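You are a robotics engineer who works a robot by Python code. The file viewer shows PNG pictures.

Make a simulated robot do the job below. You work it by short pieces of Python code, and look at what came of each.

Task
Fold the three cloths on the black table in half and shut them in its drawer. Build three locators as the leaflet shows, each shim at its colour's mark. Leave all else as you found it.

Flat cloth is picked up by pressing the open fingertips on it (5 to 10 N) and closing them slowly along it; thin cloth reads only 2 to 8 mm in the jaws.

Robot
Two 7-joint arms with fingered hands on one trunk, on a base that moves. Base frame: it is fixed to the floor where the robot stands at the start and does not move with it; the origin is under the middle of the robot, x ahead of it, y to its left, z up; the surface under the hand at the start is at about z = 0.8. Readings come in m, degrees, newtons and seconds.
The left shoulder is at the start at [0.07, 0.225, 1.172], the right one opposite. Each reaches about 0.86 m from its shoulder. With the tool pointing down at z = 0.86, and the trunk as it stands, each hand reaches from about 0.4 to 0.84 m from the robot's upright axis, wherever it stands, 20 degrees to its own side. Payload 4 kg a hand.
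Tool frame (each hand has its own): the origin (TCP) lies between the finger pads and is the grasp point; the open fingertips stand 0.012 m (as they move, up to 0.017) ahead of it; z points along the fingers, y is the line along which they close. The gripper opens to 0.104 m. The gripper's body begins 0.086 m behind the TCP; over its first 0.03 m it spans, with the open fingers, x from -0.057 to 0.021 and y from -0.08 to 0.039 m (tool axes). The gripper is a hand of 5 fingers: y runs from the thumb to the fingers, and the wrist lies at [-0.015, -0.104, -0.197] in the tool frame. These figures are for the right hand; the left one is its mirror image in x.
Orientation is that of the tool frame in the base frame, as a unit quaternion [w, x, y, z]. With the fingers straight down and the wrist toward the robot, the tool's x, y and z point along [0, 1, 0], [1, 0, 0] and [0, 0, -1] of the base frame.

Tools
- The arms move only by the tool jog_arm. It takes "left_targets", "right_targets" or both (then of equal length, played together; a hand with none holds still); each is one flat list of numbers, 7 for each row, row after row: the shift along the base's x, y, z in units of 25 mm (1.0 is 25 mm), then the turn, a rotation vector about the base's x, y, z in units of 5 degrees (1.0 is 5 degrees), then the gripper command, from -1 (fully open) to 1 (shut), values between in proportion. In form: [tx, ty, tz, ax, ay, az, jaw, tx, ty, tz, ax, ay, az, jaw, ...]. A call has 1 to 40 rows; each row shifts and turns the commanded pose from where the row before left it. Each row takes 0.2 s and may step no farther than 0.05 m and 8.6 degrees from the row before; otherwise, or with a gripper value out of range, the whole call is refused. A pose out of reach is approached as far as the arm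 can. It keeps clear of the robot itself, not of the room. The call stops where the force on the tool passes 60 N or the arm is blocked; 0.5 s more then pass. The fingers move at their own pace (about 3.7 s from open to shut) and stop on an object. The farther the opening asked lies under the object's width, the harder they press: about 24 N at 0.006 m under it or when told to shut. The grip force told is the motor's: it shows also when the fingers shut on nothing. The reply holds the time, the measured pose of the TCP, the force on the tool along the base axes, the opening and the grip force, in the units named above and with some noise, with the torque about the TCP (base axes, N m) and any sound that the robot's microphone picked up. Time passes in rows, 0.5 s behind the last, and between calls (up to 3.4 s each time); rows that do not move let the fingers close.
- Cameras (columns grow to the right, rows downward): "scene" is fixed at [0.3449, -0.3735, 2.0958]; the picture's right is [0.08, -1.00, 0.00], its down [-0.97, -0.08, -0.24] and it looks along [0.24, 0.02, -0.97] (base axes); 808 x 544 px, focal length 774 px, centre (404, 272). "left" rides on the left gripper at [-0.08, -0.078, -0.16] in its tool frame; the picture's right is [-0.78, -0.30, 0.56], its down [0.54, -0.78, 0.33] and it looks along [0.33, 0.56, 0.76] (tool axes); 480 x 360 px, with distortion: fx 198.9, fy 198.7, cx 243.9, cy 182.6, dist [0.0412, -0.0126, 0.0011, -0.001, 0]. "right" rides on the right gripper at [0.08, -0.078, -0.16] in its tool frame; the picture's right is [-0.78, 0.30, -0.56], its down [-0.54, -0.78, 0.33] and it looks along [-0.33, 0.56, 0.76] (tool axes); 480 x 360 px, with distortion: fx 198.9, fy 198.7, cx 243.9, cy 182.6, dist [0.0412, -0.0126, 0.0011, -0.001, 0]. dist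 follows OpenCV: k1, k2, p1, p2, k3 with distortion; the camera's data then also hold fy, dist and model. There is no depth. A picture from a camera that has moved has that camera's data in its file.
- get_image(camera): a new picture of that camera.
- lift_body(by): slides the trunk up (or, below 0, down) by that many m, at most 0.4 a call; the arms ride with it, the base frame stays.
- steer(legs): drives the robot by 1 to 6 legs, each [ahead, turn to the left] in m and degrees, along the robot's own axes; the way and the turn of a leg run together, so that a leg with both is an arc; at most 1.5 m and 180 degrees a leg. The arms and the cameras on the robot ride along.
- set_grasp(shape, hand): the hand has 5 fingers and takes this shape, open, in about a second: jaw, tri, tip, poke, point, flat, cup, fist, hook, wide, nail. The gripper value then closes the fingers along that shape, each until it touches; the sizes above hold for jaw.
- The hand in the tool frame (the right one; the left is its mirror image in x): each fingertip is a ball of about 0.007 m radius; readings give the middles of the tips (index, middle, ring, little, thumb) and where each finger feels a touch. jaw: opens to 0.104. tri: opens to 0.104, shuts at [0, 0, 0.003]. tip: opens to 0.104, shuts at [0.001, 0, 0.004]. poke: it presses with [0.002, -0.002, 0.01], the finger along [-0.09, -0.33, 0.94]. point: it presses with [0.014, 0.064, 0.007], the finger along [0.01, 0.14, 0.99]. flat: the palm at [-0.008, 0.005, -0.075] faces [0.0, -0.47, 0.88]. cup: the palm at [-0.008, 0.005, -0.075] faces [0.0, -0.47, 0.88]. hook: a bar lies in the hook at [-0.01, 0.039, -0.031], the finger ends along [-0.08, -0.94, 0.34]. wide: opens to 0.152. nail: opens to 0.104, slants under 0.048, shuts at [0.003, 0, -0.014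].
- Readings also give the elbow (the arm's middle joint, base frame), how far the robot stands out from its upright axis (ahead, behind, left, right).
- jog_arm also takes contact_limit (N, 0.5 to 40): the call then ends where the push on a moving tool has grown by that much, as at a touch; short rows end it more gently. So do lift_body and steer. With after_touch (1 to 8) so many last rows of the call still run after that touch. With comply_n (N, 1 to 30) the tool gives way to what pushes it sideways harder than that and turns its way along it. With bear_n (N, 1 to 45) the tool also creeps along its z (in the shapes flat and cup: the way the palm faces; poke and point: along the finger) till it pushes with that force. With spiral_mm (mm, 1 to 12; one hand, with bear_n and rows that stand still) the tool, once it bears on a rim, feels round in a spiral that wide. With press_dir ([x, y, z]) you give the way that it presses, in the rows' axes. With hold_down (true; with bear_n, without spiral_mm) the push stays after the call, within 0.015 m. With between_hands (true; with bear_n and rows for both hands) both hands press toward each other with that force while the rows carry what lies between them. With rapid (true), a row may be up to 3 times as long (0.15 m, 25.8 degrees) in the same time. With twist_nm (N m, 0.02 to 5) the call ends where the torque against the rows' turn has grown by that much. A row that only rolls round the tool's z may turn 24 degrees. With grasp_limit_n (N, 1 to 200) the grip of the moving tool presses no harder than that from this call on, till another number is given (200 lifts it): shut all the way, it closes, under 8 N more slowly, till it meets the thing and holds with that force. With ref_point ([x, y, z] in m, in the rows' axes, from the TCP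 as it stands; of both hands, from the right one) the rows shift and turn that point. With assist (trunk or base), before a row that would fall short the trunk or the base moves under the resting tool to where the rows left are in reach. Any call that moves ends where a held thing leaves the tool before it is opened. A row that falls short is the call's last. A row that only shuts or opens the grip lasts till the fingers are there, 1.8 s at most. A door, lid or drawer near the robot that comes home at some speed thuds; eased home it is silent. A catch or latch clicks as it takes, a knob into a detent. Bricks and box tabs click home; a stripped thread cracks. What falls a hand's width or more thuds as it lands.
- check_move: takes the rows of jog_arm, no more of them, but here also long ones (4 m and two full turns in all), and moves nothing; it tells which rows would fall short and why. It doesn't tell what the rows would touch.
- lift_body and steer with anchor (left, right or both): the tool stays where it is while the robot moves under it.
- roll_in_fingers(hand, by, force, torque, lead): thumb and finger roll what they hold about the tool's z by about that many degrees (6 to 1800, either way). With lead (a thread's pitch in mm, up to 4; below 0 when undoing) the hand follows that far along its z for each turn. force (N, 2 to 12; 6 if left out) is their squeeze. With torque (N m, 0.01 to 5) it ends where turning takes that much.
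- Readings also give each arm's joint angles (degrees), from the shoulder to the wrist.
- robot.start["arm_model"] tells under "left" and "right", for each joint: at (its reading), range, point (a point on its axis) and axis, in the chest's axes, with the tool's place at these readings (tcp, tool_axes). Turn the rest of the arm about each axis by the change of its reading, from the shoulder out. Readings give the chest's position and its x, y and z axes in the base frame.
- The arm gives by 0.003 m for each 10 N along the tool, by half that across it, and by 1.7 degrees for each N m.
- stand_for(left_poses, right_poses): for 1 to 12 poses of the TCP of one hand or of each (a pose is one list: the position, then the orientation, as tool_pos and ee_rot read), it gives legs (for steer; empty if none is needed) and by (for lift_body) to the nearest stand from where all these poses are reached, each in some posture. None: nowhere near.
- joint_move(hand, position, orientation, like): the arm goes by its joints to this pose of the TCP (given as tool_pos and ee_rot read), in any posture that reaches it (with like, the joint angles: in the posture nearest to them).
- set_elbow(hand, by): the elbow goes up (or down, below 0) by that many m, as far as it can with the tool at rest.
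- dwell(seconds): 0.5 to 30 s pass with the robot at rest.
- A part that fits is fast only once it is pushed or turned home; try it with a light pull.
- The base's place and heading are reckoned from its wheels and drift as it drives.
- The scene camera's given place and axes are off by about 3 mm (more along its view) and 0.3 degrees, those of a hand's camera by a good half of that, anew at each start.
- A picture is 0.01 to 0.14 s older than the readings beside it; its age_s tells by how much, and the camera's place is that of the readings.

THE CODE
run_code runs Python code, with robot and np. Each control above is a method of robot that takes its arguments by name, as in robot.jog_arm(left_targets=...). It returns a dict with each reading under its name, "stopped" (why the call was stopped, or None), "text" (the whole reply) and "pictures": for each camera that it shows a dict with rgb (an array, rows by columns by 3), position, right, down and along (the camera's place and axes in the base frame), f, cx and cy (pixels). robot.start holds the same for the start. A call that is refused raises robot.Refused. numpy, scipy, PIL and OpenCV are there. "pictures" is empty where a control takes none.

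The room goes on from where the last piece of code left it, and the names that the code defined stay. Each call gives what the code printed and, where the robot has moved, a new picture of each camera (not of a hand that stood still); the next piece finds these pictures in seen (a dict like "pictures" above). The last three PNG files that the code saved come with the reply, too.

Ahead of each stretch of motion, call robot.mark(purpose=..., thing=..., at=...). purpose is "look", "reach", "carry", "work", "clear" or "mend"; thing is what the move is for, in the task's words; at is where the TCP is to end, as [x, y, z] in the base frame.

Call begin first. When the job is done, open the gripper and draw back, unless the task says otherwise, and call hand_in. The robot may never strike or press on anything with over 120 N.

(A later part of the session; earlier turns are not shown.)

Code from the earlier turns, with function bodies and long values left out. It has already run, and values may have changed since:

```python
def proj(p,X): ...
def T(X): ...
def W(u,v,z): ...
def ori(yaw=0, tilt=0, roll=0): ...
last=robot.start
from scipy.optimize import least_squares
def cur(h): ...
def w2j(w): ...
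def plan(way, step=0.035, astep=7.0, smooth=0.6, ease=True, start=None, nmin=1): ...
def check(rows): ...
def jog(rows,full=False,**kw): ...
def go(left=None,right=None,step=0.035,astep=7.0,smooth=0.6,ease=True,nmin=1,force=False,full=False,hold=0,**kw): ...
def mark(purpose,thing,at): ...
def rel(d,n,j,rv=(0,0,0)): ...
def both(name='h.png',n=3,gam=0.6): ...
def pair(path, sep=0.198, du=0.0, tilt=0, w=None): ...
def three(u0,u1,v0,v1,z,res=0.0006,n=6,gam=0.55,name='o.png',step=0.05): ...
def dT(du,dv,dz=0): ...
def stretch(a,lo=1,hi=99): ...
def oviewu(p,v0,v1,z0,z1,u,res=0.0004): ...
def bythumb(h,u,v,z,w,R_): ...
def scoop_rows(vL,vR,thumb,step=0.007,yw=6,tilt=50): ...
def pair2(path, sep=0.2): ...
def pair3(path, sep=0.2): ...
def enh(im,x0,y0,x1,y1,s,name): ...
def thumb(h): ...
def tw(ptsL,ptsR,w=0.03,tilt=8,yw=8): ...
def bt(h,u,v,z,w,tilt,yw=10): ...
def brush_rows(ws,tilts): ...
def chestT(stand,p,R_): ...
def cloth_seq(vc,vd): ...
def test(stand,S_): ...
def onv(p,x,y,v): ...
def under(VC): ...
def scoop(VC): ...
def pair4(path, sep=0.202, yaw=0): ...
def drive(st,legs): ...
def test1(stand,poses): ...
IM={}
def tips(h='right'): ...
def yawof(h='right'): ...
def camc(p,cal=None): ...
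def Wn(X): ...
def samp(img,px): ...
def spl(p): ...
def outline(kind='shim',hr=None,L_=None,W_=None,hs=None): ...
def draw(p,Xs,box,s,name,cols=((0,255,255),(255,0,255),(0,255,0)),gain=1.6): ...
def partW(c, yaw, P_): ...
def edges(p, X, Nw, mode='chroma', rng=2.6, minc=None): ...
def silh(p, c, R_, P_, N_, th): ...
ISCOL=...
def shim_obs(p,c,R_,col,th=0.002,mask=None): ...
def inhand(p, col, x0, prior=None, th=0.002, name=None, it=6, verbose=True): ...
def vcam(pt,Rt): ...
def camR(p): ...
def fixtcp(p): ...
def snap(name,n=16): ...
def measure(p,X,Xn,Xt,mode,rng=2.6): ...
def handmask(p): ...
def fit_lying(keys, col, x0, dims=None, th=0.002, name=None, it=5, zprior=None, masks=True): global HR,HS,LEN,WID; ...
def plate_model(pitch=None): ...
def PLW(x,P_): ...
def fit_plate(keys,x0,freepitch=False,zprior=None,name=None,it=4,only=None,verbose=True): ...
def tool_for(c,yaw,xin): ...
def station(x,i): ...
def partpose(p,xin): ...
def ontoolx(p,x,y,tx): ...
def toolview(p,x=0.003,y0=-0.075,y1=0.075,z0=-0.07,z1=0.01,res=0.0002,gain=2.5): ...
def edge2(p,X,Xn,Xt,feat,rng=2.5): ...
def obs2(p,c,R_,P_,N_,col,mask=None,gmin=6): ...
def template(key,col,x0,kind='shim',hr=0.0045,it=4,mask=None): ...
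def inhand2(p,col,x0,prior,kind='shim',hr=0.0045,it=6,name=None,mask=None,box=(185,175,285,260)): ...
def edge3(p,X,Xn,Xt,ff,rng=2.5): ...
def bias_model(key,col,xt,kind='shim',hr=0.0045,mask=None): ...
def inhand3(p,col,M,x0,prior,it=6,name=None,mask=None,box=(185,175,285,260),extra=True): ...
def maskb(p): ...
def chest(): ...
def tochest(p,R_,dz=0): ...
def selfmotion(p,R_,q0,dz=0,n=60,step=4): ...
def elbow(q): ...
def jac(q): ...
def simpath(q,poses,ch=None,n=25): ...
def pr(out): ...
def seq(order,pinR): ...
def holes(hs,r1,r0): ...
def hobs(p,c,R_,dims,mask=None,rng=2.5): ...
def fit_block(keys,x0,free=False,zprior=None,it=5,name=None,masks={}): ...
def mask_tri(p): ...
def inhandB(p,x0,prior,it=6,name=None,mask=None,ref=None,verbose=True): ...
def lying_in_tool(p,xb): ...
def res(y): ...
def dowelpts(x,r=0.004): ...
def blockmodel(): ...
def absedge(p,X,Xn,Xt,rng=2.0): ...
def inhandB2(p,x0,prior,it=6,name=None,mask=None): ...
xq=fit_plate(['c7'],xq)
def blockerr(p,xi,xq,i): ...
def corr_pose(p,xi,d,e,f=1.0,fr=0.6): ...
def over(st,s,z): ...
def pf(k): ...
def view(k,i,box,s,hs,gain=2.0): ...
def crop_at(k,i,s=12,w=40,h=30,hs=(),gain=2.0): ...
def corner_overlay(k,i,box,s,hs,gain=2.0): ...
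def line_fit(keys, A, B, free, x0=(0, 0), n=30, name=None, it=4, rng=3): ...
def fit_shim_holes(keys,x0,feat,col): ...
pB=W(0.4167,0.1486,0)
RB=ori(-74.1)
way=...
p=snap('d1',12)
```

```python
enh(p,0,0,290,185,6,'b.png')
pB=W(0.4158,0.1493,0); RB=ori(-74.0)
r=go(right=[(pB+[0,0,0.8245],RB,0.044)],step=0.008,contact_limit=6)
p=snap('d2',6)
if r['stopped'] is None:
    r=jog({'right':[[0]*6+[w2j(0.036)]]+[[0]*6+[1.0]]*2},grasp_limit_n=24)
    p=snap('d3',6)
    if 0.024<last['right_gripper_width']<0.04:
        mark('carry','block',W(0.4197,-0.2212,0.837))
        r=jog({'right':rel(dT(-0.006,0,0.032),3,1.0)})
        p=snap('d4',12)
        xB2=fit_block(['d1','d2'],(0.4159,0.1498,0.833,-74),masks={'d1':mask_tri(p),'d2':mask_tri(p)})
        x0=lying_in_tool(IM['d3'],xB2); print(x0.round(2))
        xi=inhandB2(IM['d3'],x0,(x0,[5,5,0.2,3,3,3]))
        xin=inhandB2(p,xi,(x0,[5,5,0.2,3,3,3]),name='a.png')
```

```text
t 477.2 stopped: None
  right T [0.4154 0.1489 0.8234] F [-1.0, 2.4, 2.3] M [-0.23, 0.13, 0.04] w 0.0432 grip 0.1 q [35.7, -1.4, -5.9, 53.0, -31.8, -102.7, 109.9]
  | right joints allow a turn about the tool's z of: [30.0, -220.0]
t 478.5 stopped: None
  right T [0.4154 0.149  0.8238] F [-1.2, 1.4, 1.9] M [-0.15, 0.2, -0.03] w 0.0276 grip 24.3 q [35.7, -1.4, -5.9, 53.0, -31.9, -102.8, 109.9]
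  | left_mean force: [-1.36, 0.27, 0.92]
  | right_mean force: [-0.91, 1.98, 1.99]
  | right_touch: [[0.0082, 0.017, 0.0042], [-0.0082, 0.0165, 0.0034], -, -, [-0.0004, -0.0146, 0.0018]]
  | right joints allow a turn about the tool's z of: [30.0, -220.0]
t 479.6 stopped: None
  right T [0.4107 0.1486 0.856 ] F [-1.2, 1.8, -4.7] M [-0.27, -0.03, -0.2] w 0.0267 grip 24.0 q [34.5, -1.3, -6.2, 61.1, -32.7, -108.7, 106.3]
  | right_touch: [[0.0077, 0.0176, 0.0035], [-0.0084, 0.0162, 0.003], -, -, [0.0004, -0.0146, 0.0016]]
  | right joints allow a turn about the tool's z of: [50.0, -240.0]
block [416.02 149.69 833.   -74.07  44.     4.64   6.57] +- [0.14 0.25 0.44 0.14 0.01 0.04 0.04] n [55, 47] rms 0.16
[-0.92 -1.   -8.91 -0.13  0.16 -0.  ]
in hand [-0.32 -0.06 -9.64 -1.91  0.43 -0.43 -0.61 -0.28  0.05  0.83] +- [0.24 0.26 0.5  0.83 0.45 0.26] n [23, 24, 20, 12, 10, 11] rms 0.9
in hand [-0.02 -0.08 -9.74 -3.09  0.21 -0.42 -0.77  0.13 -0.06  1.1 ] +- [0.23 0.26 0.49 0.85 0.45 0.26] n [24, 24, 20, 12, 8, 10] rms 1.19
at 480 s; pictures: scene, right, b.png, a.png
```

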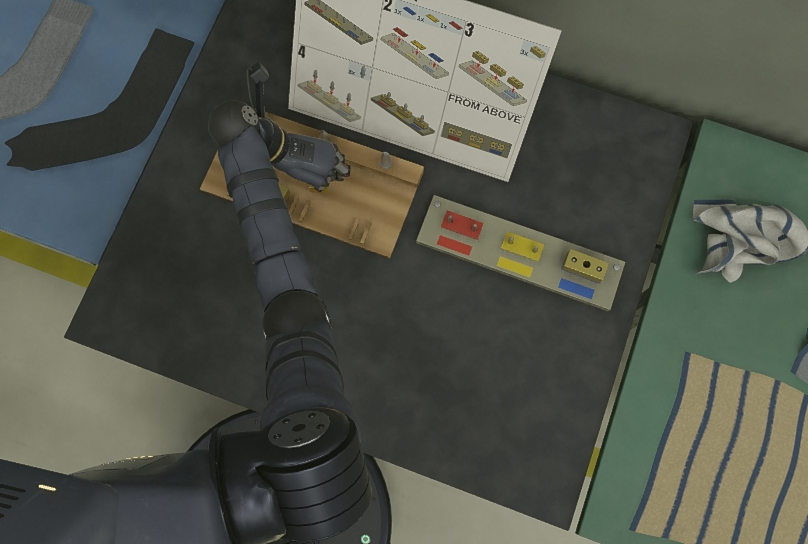

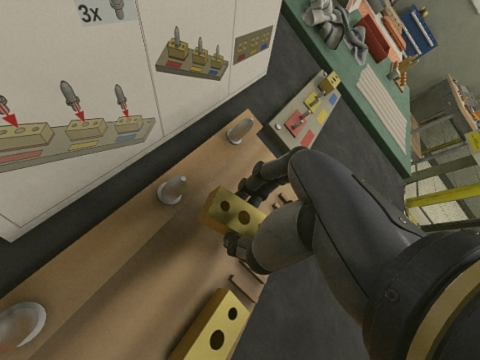

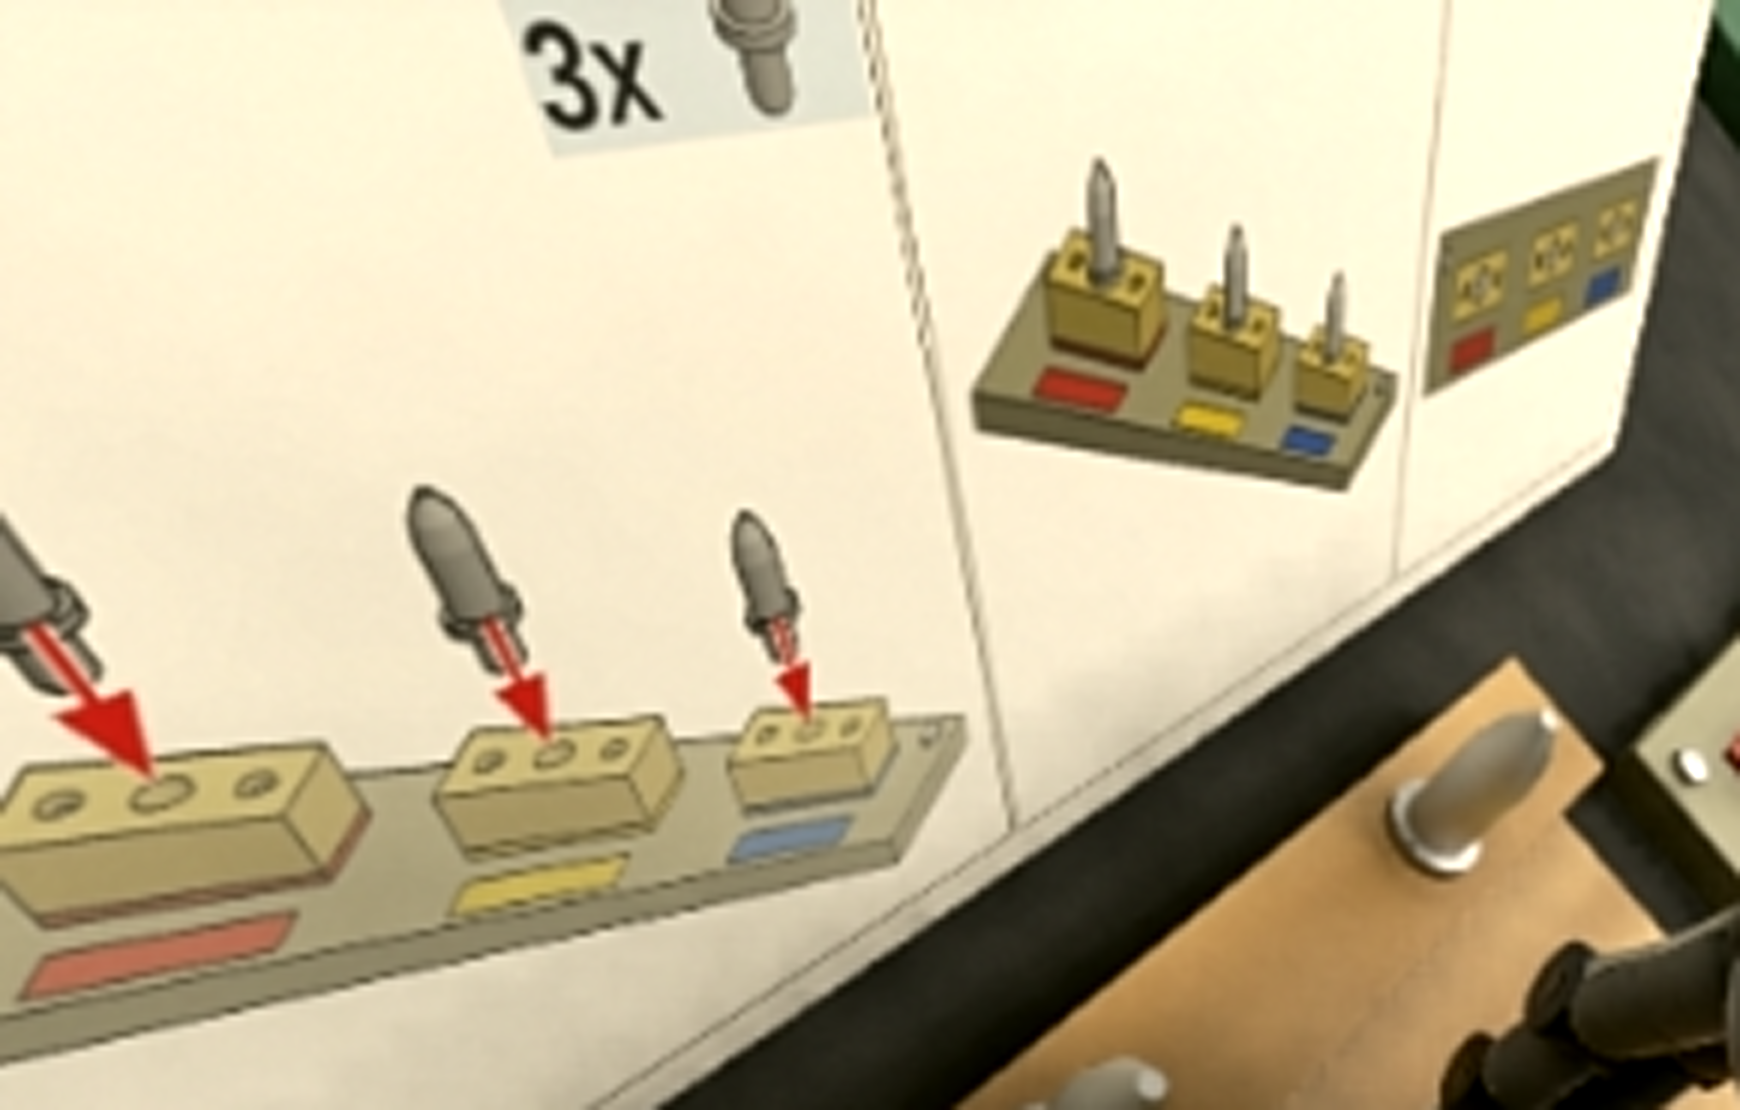

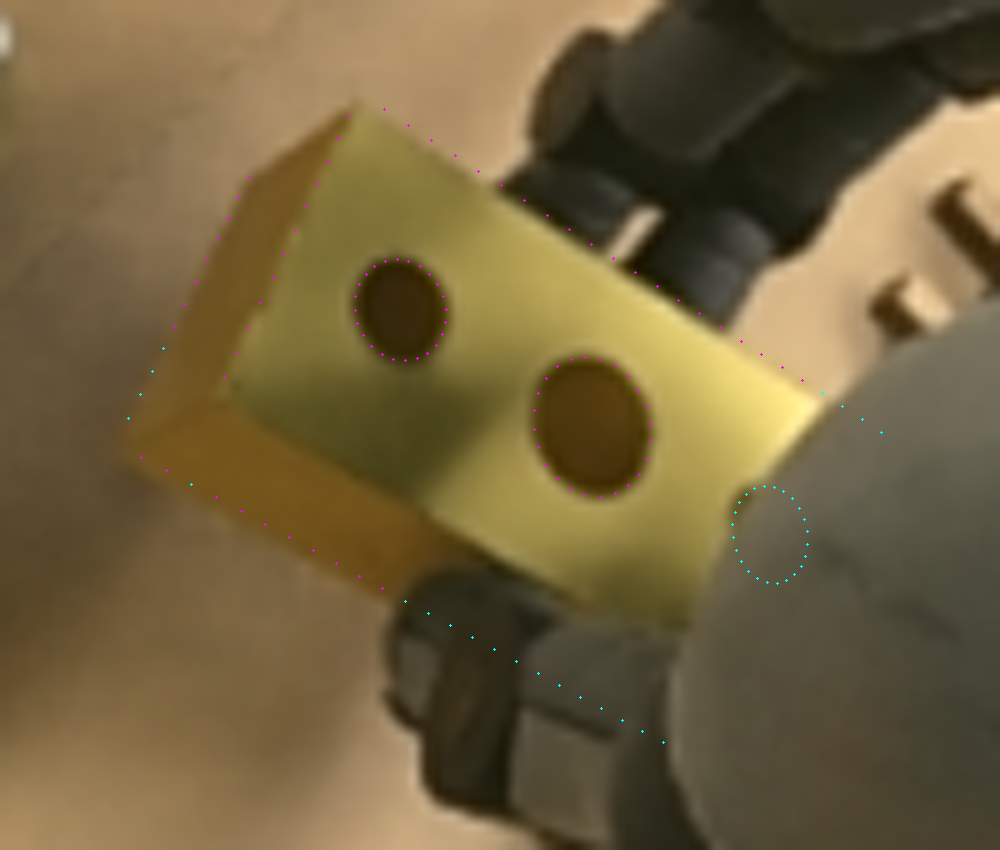

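```python
BH_=0.0235
xin=inhandB2(p,xi,(x0,[5,5,0.2,1.5,1.5,3]))
st=np.array([0.4196,-0.2211,0.8168])
pt,Rt=tool_for((st[0],st[1],0.895),0.62,xin)
way=[(W(0.40,0.12,0.878),ori(-64),0.0),(W(0.40,-0.05,0.892),ori(-25),0.0),(pt,Rt,0.0)]
pr(simpath(last['right_joint angles'],[w[:2] for w in way]+[(pt-[0,0,0.06],Rt)]))
r=go(right=way,step=0.035,smooth=0.8,hold=1)
p=snap('d5',16)
xi=inhandB2(p,xin,(xin,[5,5,0.2,3,3,3]),name='a.png')
xq=fit_plate(['d5'],xq,name='b.png'); d,e=blockerr(p,xi,xq,1)
```

```text
in hand [-0.17  0.06 -9.46 -2.9  -0.15 -0.23 -0.71  0.13 -0.2   0.65] +- [0.23 0.25 0.48 0.85 0.48 0.27] n [24, 24, 20, 12, 7, 10] rms 1.14
   [  27.    3.   -9.   78.  -31. -111.   94.] smin 0.103 margin 4 err 0.0000 [0.11 0.   1.02]
   [ -3.  29.   4. 110.  -3. -89.  60.] smin 0.135 margin 5 err 0.0000 [ 0.06 -0.21  1.02]
   [-28.  46.  30.  98.  39. -58.  23.] smin 0.112 margin 27 err 0.0000 [ 0.03 -0.33  1.1 ]
   [-24.  43.  23.  90.  36. -50.  21.] smin 0.102 margin 38 err 0.0000 [ 0.03 -0.31  1.08]
t 483.1 stopped: None
  right T [ 0.4191 -0.2209  0.8858] F [-0.4, 1.8, -3.9] M [-0.31, 0.18, -0.22] w 0.0267 grip 23.4 q [-28.6, 46.0, 30.1, 98.5, 39.1, -57.3, 23.8]
  | right_touch: [[0.0075, 0.0168, 0.0048], [-0.0081, 0.0173, 0.0023], -, -, [0.0002, -0.0147, 0.0016]]
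  | right joints allow a turn about the tool's z of: [200.0, -170.0]
in hand [-0.02 -0.12 -9.44 -0.17 -0.25 -0.17 -0.17 -0.09 -0.38 -0.41] +- [0.11 0.11 0.19 0.68 0.42 0.25] n [24, 24, 20, 12, 11, 11] rms 1.22
plate [ 418.39 -111.3   817.42    0.61] +- [0.04 0.05 0.16 0.02] n [113] rms 0.11
bottom centre minus station mm [-0.39  0.9  54.49] turn about u,v,z [ 0.17  2.31 -0.16]
at 483 s; pictures: scene, right, a.png, b.png
```

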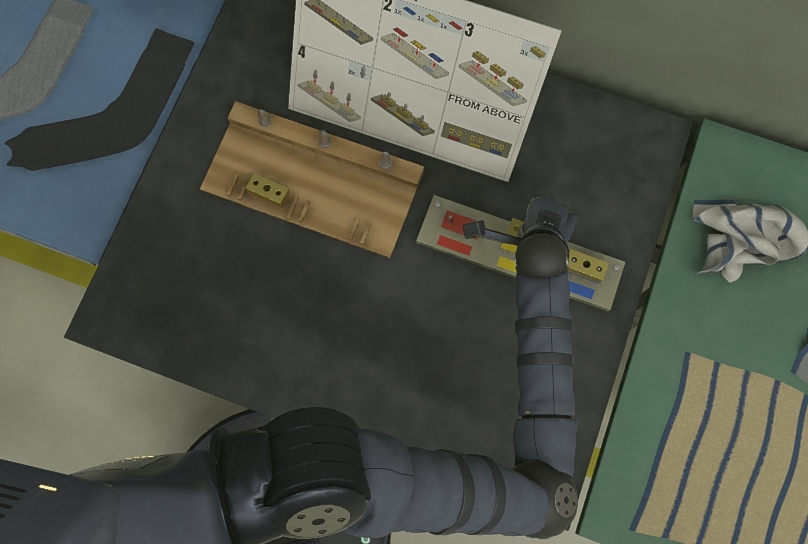

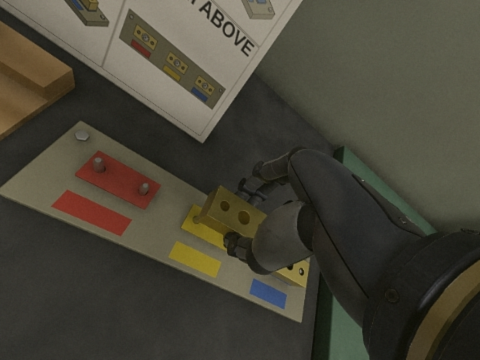

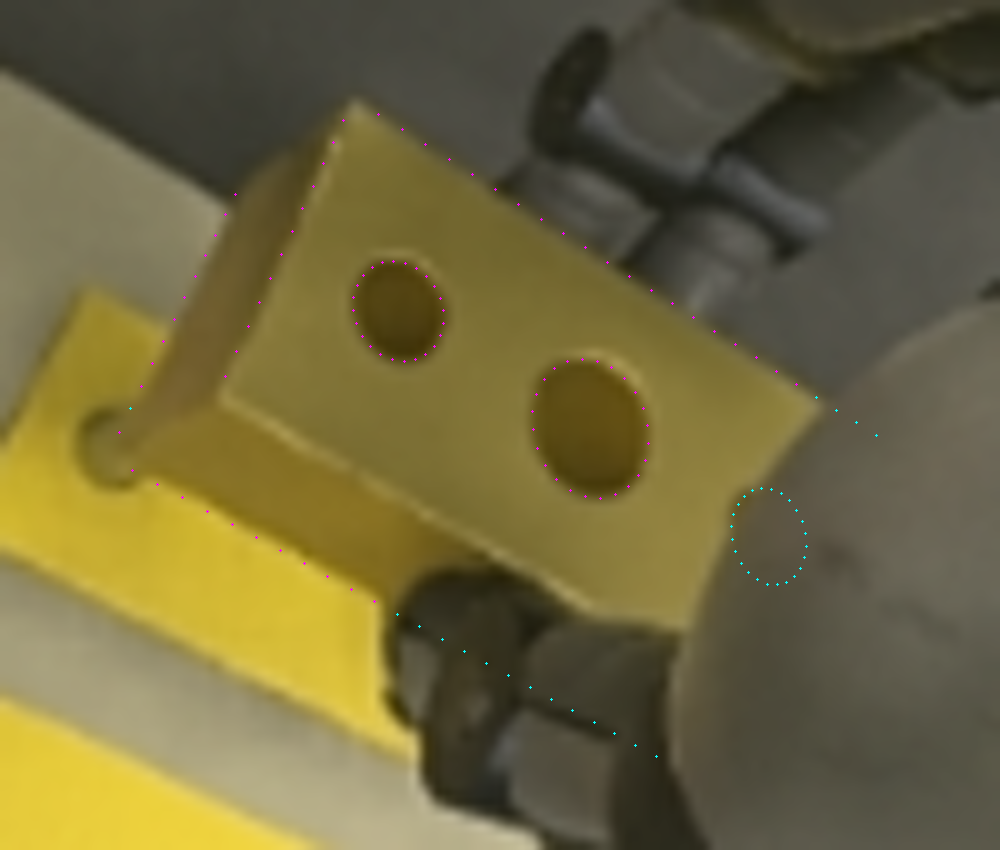

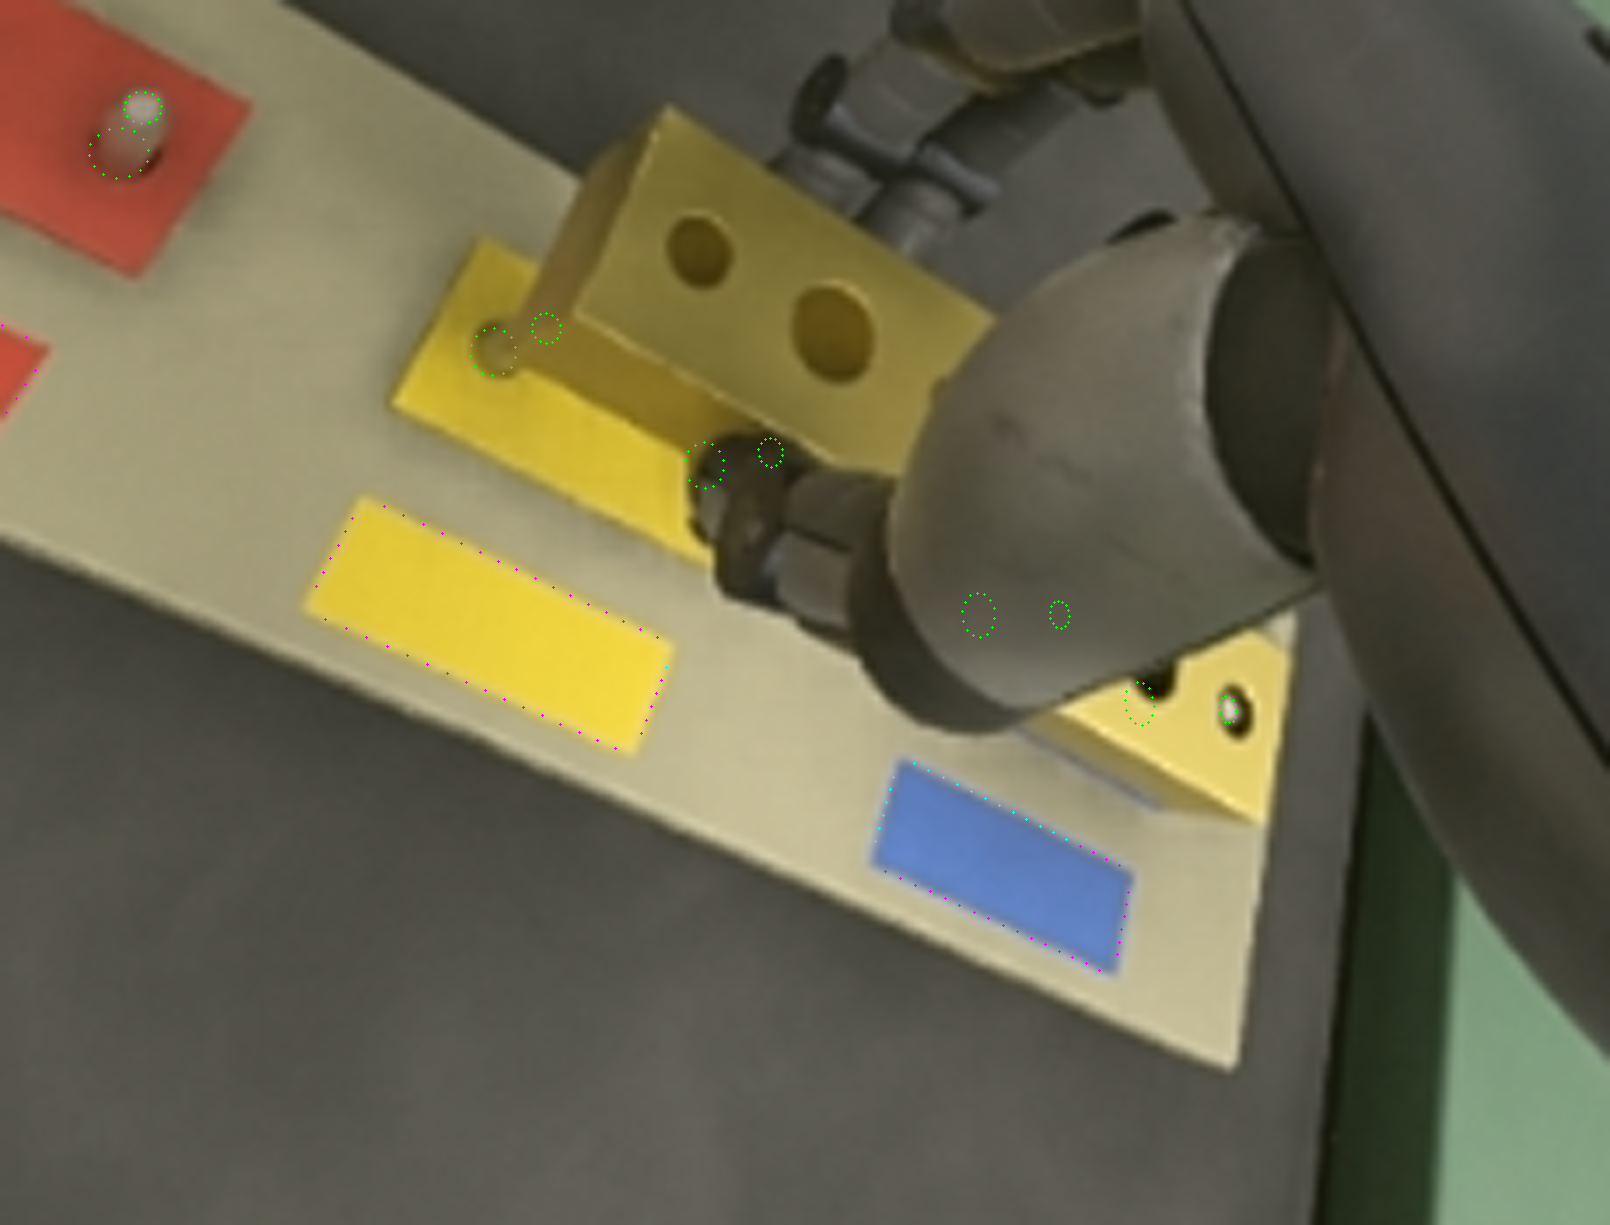

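```python
xin=xi.copy(); st=station(xq,1)+[0.0001,0.0001,0]
off=p['tcp'][0]-cur('right')[0]; print(T(p['tcp'][0]),T(cur('right')[0]))
pt,Rt=tool_for((st[0],st[1],0.871),0.62,xin)
r=go(right=[(pt,Rt,0.0)],step=0.012,hold=1)
p=snap('d6',12)
xi=inhandB2(p,xin,(xin,[5,5,0.2,3,3,3])); xq=fit_plate(['d6'],xq); d,e=blockerr(p,xi,xq,1)
if np.hypot(d[0],d[1])<0.002 and np.linalg.norm(e)<2.5:
    p1,R1=corr_pose(p,xi,d,e)
    r=go(right=[(p1-[0,0,0.002],R1,0.0),(p1-[0,0,0.031],R1,0.0)],step=0.004,smooth=0,contact_limit=12)
    p=snap('d7',8)
    xi=inhandB2(p,xin,(xin,[5,5,0.5,3,3,3]),name='a.png'); d,e=blockerr(p,xi,xq,1)
    print('top over plate',partpose(p,xi)[0][2]-xq[2])
```

```text
[ 0.4198 -0.2204  0.886 ] [ 0.4191 -0.2209  0.8858]
t 484.3 stopped: None
  right T [ 0.4192 -0.2216  0.8607] F [-0.2, 0.7, -2.2] M [-0.18, 0.24, 0.07] w 0.0267 grip 23.4 q [-27.8, 43.6, 27.8, 96.1, 36.2, -52.2, 22.7]
  | right_touch: [[0.0085, 0.0171, 0.0034], [-0.0084, 0.0167, 0.0032], -, -, [0.0007, -0.0154, 0.0022]]
  | right joints allow a turn about the tool's z of: [200.0, -170.0]
in hand [-0.05 -0.11 -9.39  0.05 -0.14 -0.12 -0.18 -0.1  -0.33 -0.43] +- [0.11 0.11 0.2  0.66 0.4  0.24] n [24, 24, 20, 12, 5, 9] rms 0.78
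plate [ 418.59 -111.34  817.57    0.64] +- [0.04 0.05 0.14 0.02] n [112] rms 0.11
bottom centre minus station mm [-0.28  0.16 29.2 ] turn about u,v,z [0.   0.69 0.27]
t 486.5 stopped: None
  right T [ 0.4198 -0.2208  0.836 ] F [-5.0, 1.6, 5.6] M [-0.2, -0.04, 0.03] w 0.0262 grip 24.2 q [-25.6, 41.5, 25.0, 92.5, 33.3, -48.6, 22.5]
  | right_touch: [[0.0081, 0.0156, 0.0043], [-0.0084, 0.0157, 0.0031], -, -, [0.0003, -0.0164, 0.0021]]
  | right joints allow a turn about the tool's z of: [190.0, -140.0]
in hand [-0.5  -0.28 -9.28  0.87  0.37 -0.8   0.03 -0.14 -0.28  0.37] +- [0.21 0.21 0.4  0.69 0.46 0.28] n [19, 24, 17, 12, 3, 9] rms 1.96
bottom centre minus station mm [0.07 0.58 4.34] turn about u,v,z [0.23 0.64 0.44]
top over plate 27.837072971929274
at 487 s; pictures: scene, right, a.png
```

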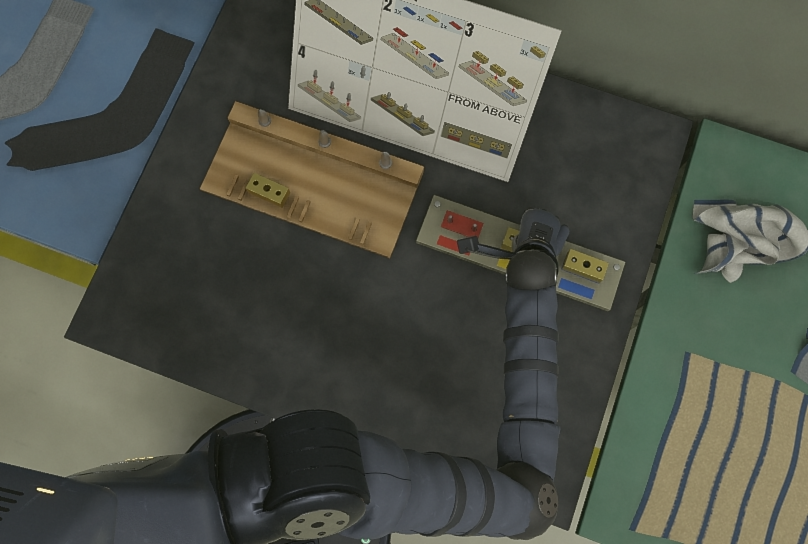

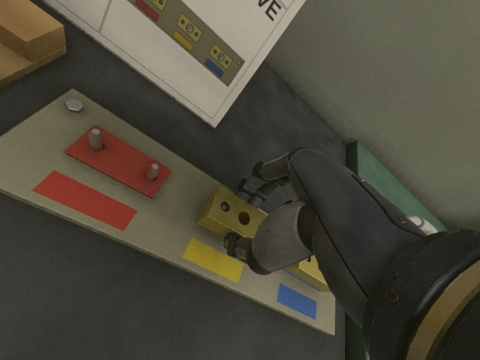

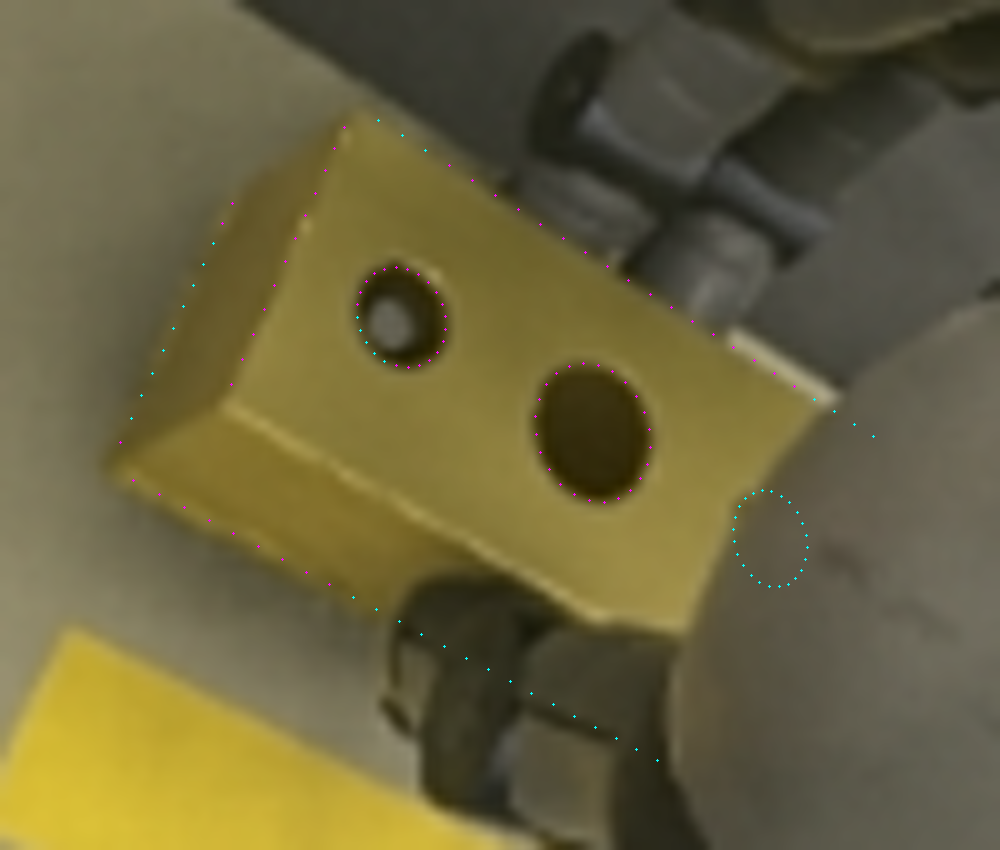

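```python
mark('clear','block',W(0.4198,-0.221,0.88))
r=jog({'right':rel([0,0,0.004],1,1.0)+[[0]*6+[w2j(0.044)]]+rel([0,0,0.03],2,w2j(0.044))})
pA=W(0.3583,0.2279,0); RA=ori(-4)
mark('reach','block',pA+[0,0,0.8245])
way=[(W(0.41,-0.18,0.885),ori(0),0.046),(W(0.365,0.19,0.88),RA,0.046),(pA+[0,0,0.85],RA,0.046)]
pr(simpath(last['right_joint angles'],[w[:2] for w in way]))
r=go(right=way,step=0.035,smooth=0.6,hold=2)
p=snap('e1',12)
xA=fit_block(['e1'],(0.3583,0.2279,0.832,-4),name='a.png',masks={'e1':lambda px:px[:,0]>252})
```

```text
t 488.6 stopped: None
  right T [ 0.42   -0.2205  0.8645] F [0.1, 2.6, -1.0] M [-0.52, 0.05, -0.3] w 0.0446 grip 0.2 q [-27.6, 43.1, 28.1, 96.9, 34.9, -52.7, 23.5]
  | right joints allow a turn about the tool's z of: [200.0, -170.0]
   [-26.  42.  26. 105.  30. -60.  29.] smin 0.107 margin 38 err 0.0000 [ 0.02 -0.31  1.08]
   [ 16.  11. -19.  97. -15. -88.  55.] smin 0.118 margin 27 err 0.0000 [ 0.08 -0.06  1.  ]
   [ 18.   6. -23.  88. -19. -84.  59.] smin 0.157 margin 27 err 0.0000 [ 0.08 -0.03  1.  ]
t 492.3 stopped: None
  right T [0.3584 0.2281 0.8501] F [-0.7, -0.4, 0.5] M [0.03, 0.02, 0.1] w 0.0462 grip 0.0 q [21.2, 12.6, -30.7, 88.6, -12.4, -85.5, 65.7]
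  | left_mean force: [-1.08, 0.52, 0.95]
  | right_mean force: [-0.33, 0.06, 0.22]
  | right joints allow a turn about the tool's z of: [110.0, -180.0]
block [358.43 227.92 832.76  -3.85  44.     4.6    6.43] +- [0.17 0.2  0.41 0.12 0.01 0.04 0.05] n [72] rms 0.09
at 492 s; pictures: scene, right, a.png
```

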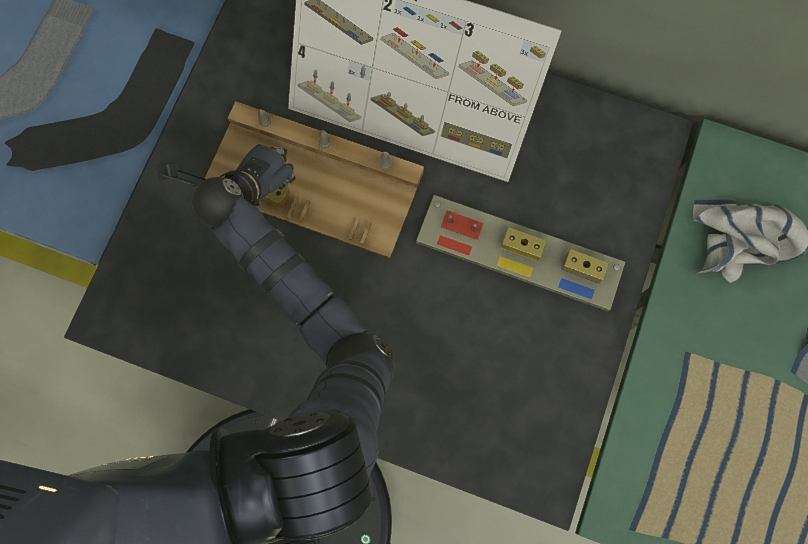

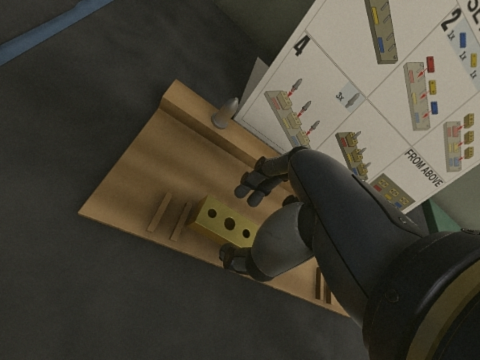

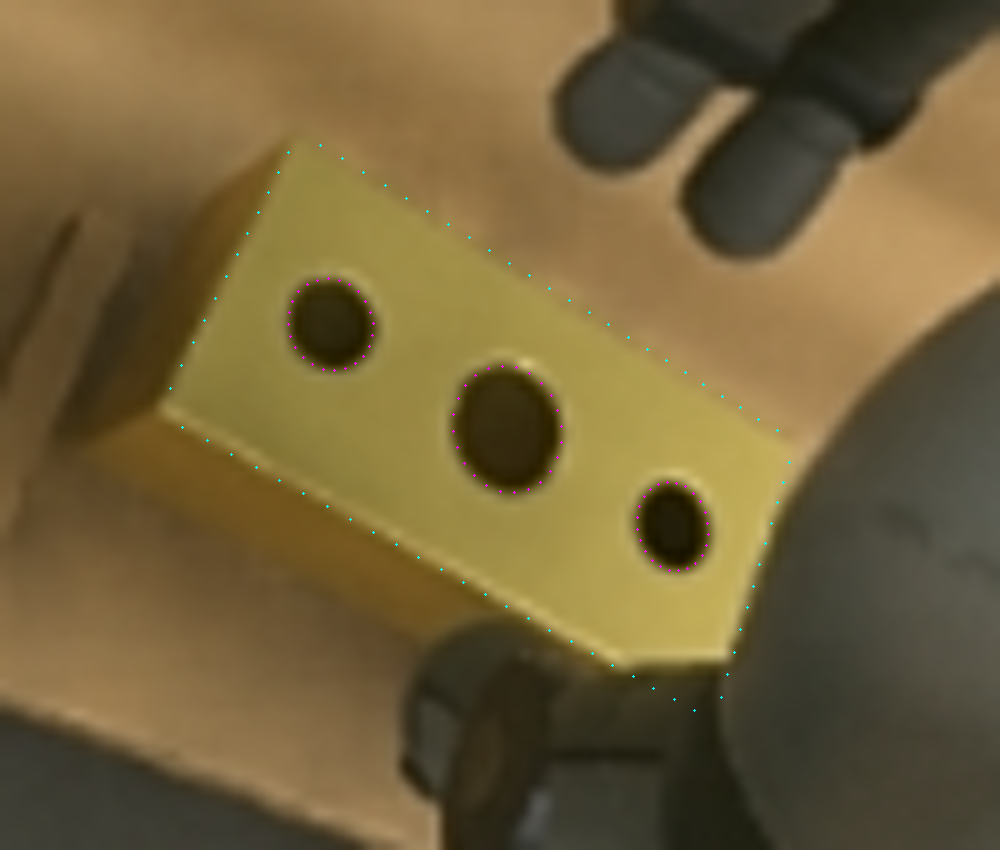

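```python
pA=W(0.3578,0.2274,0); RA=ori(-3.9)
r=go(right=[(pA+[0,0,0.8245],RA,0.046)],step=0.008,contact_limit=6)
p=snap('e2',4)
assert r['stopped'] is None
r=jog({'right':[[0]*6+[w2j(0.036)]]+[[0]*6+[1.0]]*2},grasp_limit_n=24)
p=snap('e3',6)
assert 0.024<last['right_gripper_width']<0.04
x0=lying_in_tool(IM['e3'],xA); print(x0.round(2))
xin=inhandB2(IM['e3'],x0,(x0,[5,5,0.2,1,1,3]))
st=np.array([0.4186,-0.1112,0.8175])
mark('carry','block',W(st[0],st[1],0.837))
pt,Rt=tool_for((st[0],st[1],0.888),0.62,xin)
p0,R0=cur('right')
r=go(right=[(p0+[0,0,0.03],R0,0.0),(W(0.37,0.17,0.885),R0,0.0),(W(0.40,-0.06,0.888),Rt,0.0),(pt,Rt,0.0)],step=0.03,smooth=0.5,hold=1)
p=snap('e5',16)
xi=inhandB2(p,xin,(xin,[5,5,0.2,3,3,3]),name='a.png')
xq=fit_plate(['e5'],xq,name='b.png'); d,e=blockerr(p,xi,xq,0)
```

```text
t 494.0 stopped: None
  right T [0.3576 0.227  0.8247] F [-0.9, 1.3, 0.5] M [-0.27, -0.19, 0.06] w 0.0462 grip 0.0 q [20.2, 12.0, -31.0, 84.9, -13.8, -81.8, 67.6]
  | right joints allow a turn about the tool's z of: [100.0, -170.0]
t 495.9 stopped: None
  right T [0.3577 0.2271 0.8243] F [-0.7, 1.5, 0.3] M [-0.27, -0.15, 0.06] w 0.0278 grip 23.9 q [20.2, 12.0, -31.0, 84.8, -13.8, -81.7, 67.6]
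  | left_mean force: [-0.81, 0.7, 1.07]
  | right_mean force: [-0.76, 1.49, 0.34]
  | right_touch: [[0.0081, 0.0177, 0.0027], [-0.0091, 0.0174, 0.0027], -, -, [0.0008, -0.0137, 0.0021]]
  | right joints allow a turn about the tool's z of: [100.0, -170.0]
[ 0.29 -0.05 -8.32  0.06  0.09 -0.23]
in hand [ 0.14  0.9  -8.41 -0.67 -0.52  1.1  -0.19 -0.34 -0.01 -0.07] +- [0.11 0.11 0.21 0.52 0.39 0.23] n [24, 24, 18, 12, 1, 11] rms 0.61
t 499.3 stopped: None
  right T [ 0.4176 -0.112   0.8796] F [-0.6, 2.2, -2.6] M [-0.44, 0.09, -0.28] w 0.0274 grip 24.1 q [-19.5, 51.2, 9.1, 105.2, 26.4, -59.5, 46.2]
  | right_touch: [[0.008, 0.0174, 0.0036], [-0.0095, 0.0174, 0.0023], -, -, [-0.0009, -0.0146, 0.002]]
  | right joints allow a turn about the tool's z of: [200.0, -40.0]
in hand [ 0.19  0.62 -8.53 -0.34 -0.68  0.49 -0.18 -0.1  -0.11 -0.14] +- [0.11 0.12 0.22 0.64 0.39 0.25] n [24, 24, 20, 12, 11, 4] rms 0.84
plate [ 418.91 -110.85  818.37    0.61] +- [0.06 0.13 0.17 0.02] n [114] rms 0.11
bottom centre minus station mm [-0.05 -0.45 46.47] turn about u,v,z [-0.04  0.37  0.42]
at 499 s; pictures: scene, right, a.png, b.png
```

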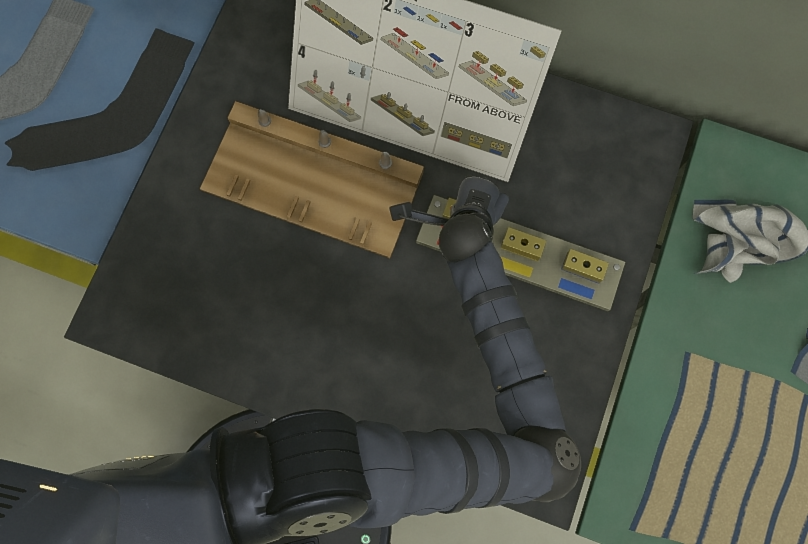

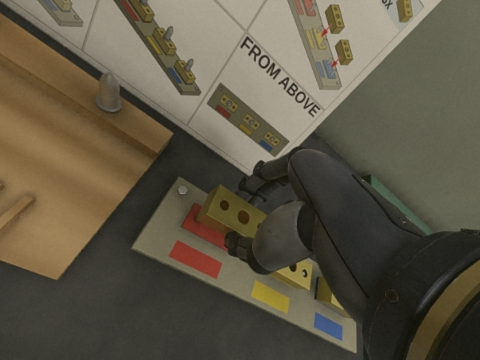

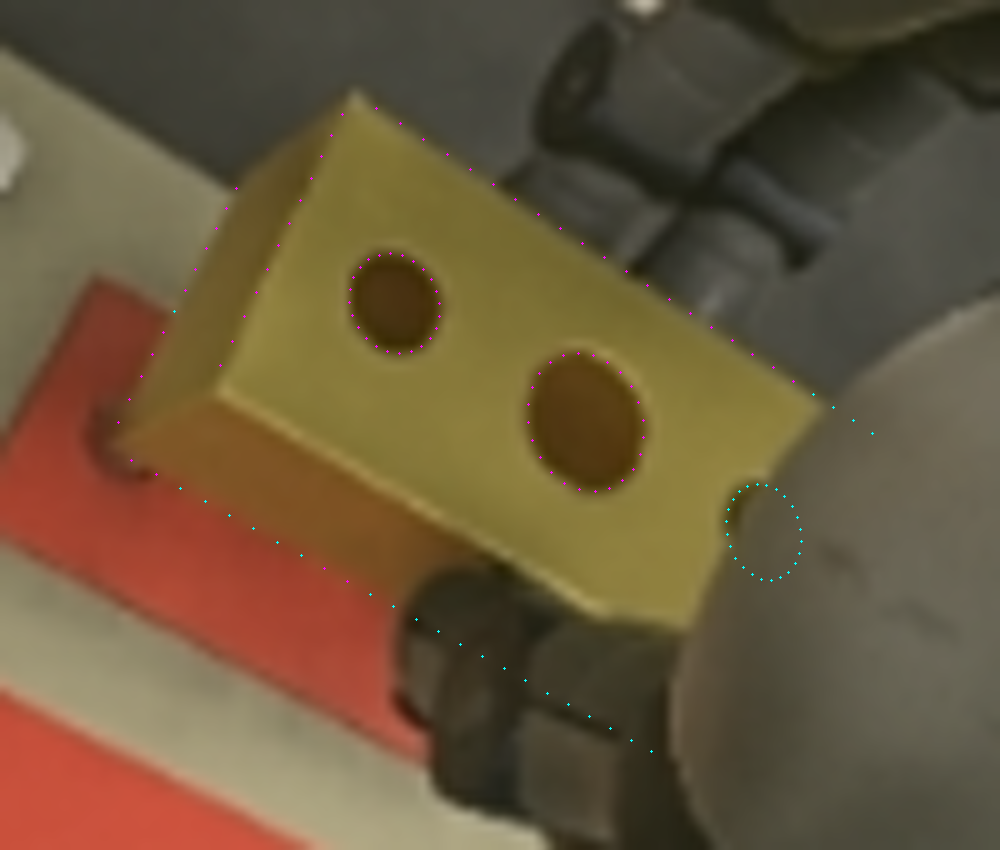

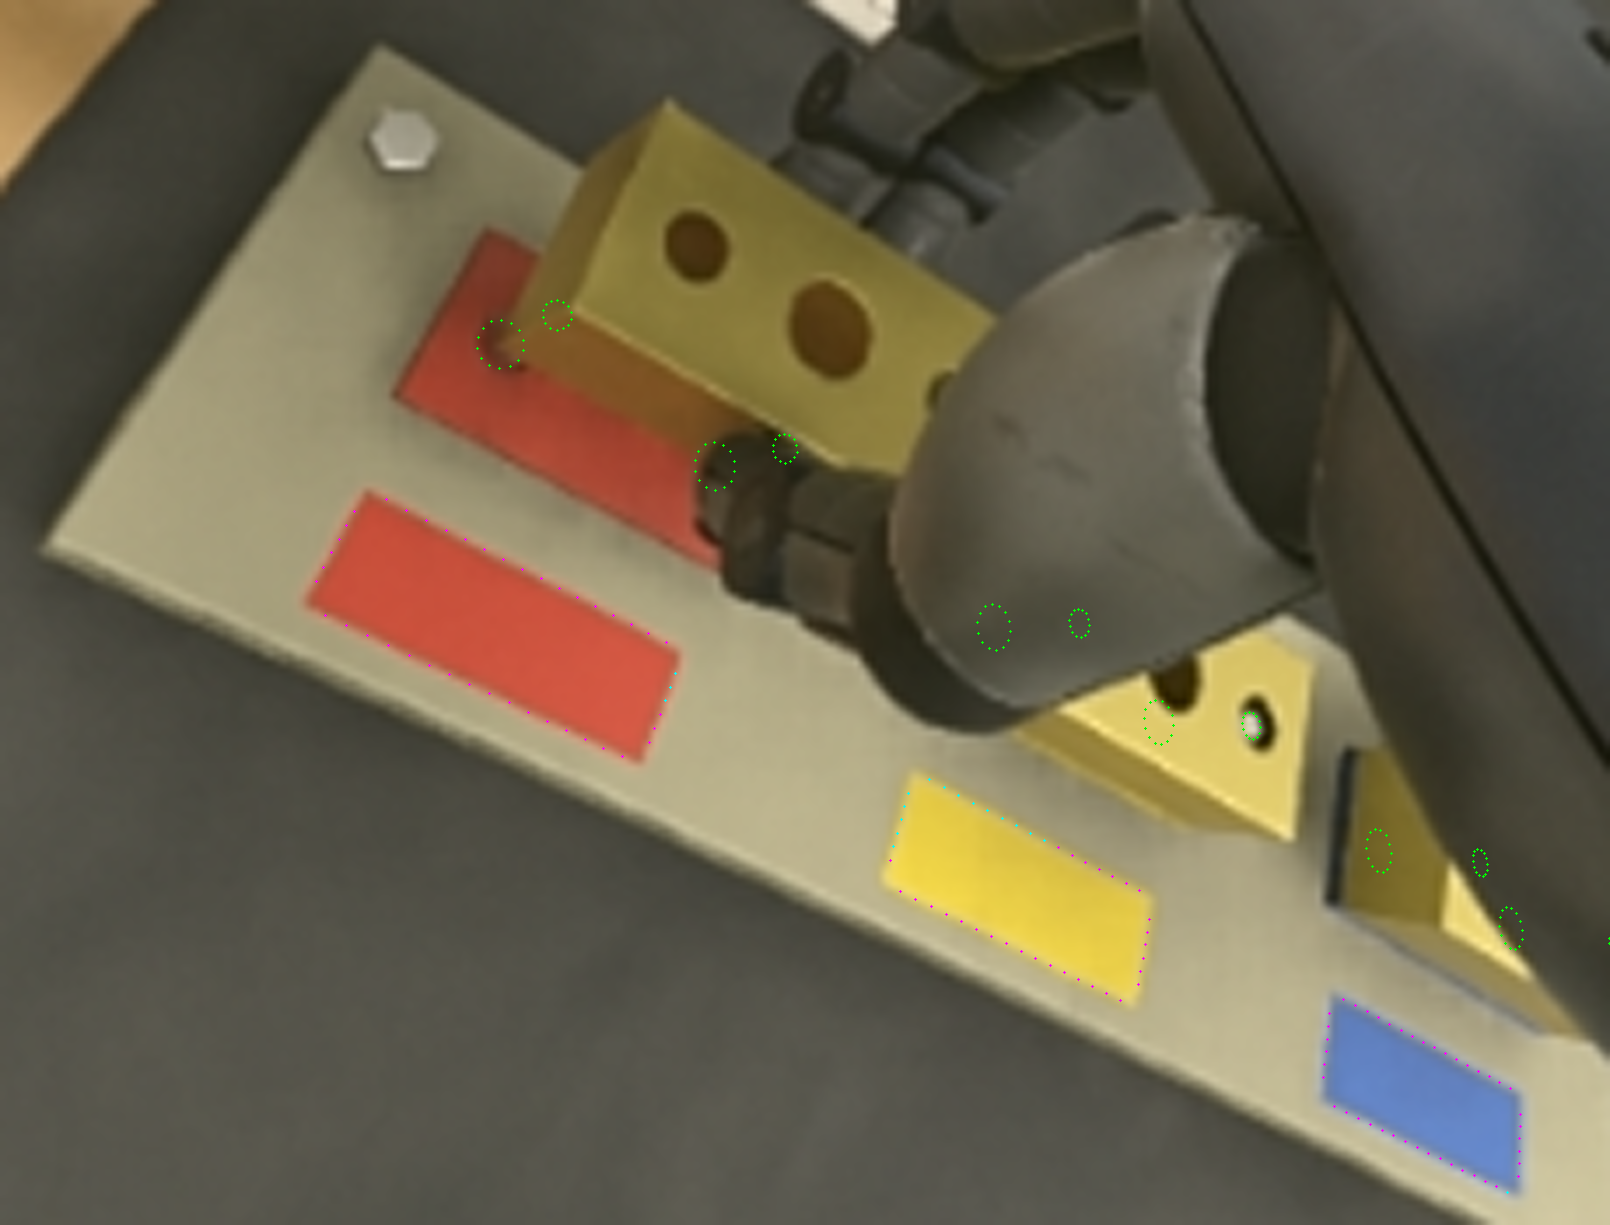

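```python
p1,R1=corr_pose(p,xi,d,e)
p1=p1-(p['tcp'][0]-cur('right')[0])*np.array([1,1,0])*0.7
r=go(right=[(p1-[0,0,0.017],R1,0.0)],step=0.012)
r=go(right=[(p1-[0,0,0.048],R1,0.0)],step=0.004,smooth=0,contact_limit=12)
p=snap('e7',8)
xi=inhandB2(p,xin,(xin,[5,5,0.5,3,3,3]),name='a.png'); d,e=blockerr(p,xi,xq,0)
print('top over plate',partpose(p,xi)[0][2]-xq[2])
```

```text
t 500.4 stopped: None
  right T [ 0.4181 -0.1114  0.863 ] F [0.2, 1.5, -2.2] M [-0.34, 0.27, -0.02] w 0.0274 grip 23.4 q [-18.7, 49.5, 7.5, 103.1, 24.4, -57.2, 46.1]
  | right_touch: [[0.0087, 0.0181, 0.0039], [-0.009, 0.0171, 0.0028], -, -, [-0.0002, -0.0149, 0.0022]]
  | right joints allow a turn about the tool's z of: [200.0, -40.0]
t 502.8 stopped: None
  right T [ 0.4183 -0.111   0.8362] F [-3.7, 2.1, 4.9] M [-0.4, -0.07, 0.05] w 0.0276 grip 24.3 q [-16.7, 46.9, 4.9, 98.9, 21.5, -54.5, 45.8]
  | right_touch: [[0.0072, 0.0162, 0.0029], [-0.009, 0.0169, 0.0024], -, -, [-0.0003, -0.0154, 0.0017]]
  | right joints allow a turn about the tool's z of: [190.0, -40.0]
in hand [ 0.52 -0.01 -9.87 -1.02  0.39 -0.26  1.06 -0.03  0.01 -0.2 ] +- [0.27 0.29 0.56 0.73 0.55 0.34] n [19, 24, 20, 12, 1, 11] rms 2.22
bottom centre minus station mm [0.46 1.25 4.33] turn about u,v,z [ 0.91 -0.7   0.62]
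top over plate 27.826176614552537
at 503 s; pictures: scene, right, a.png
```

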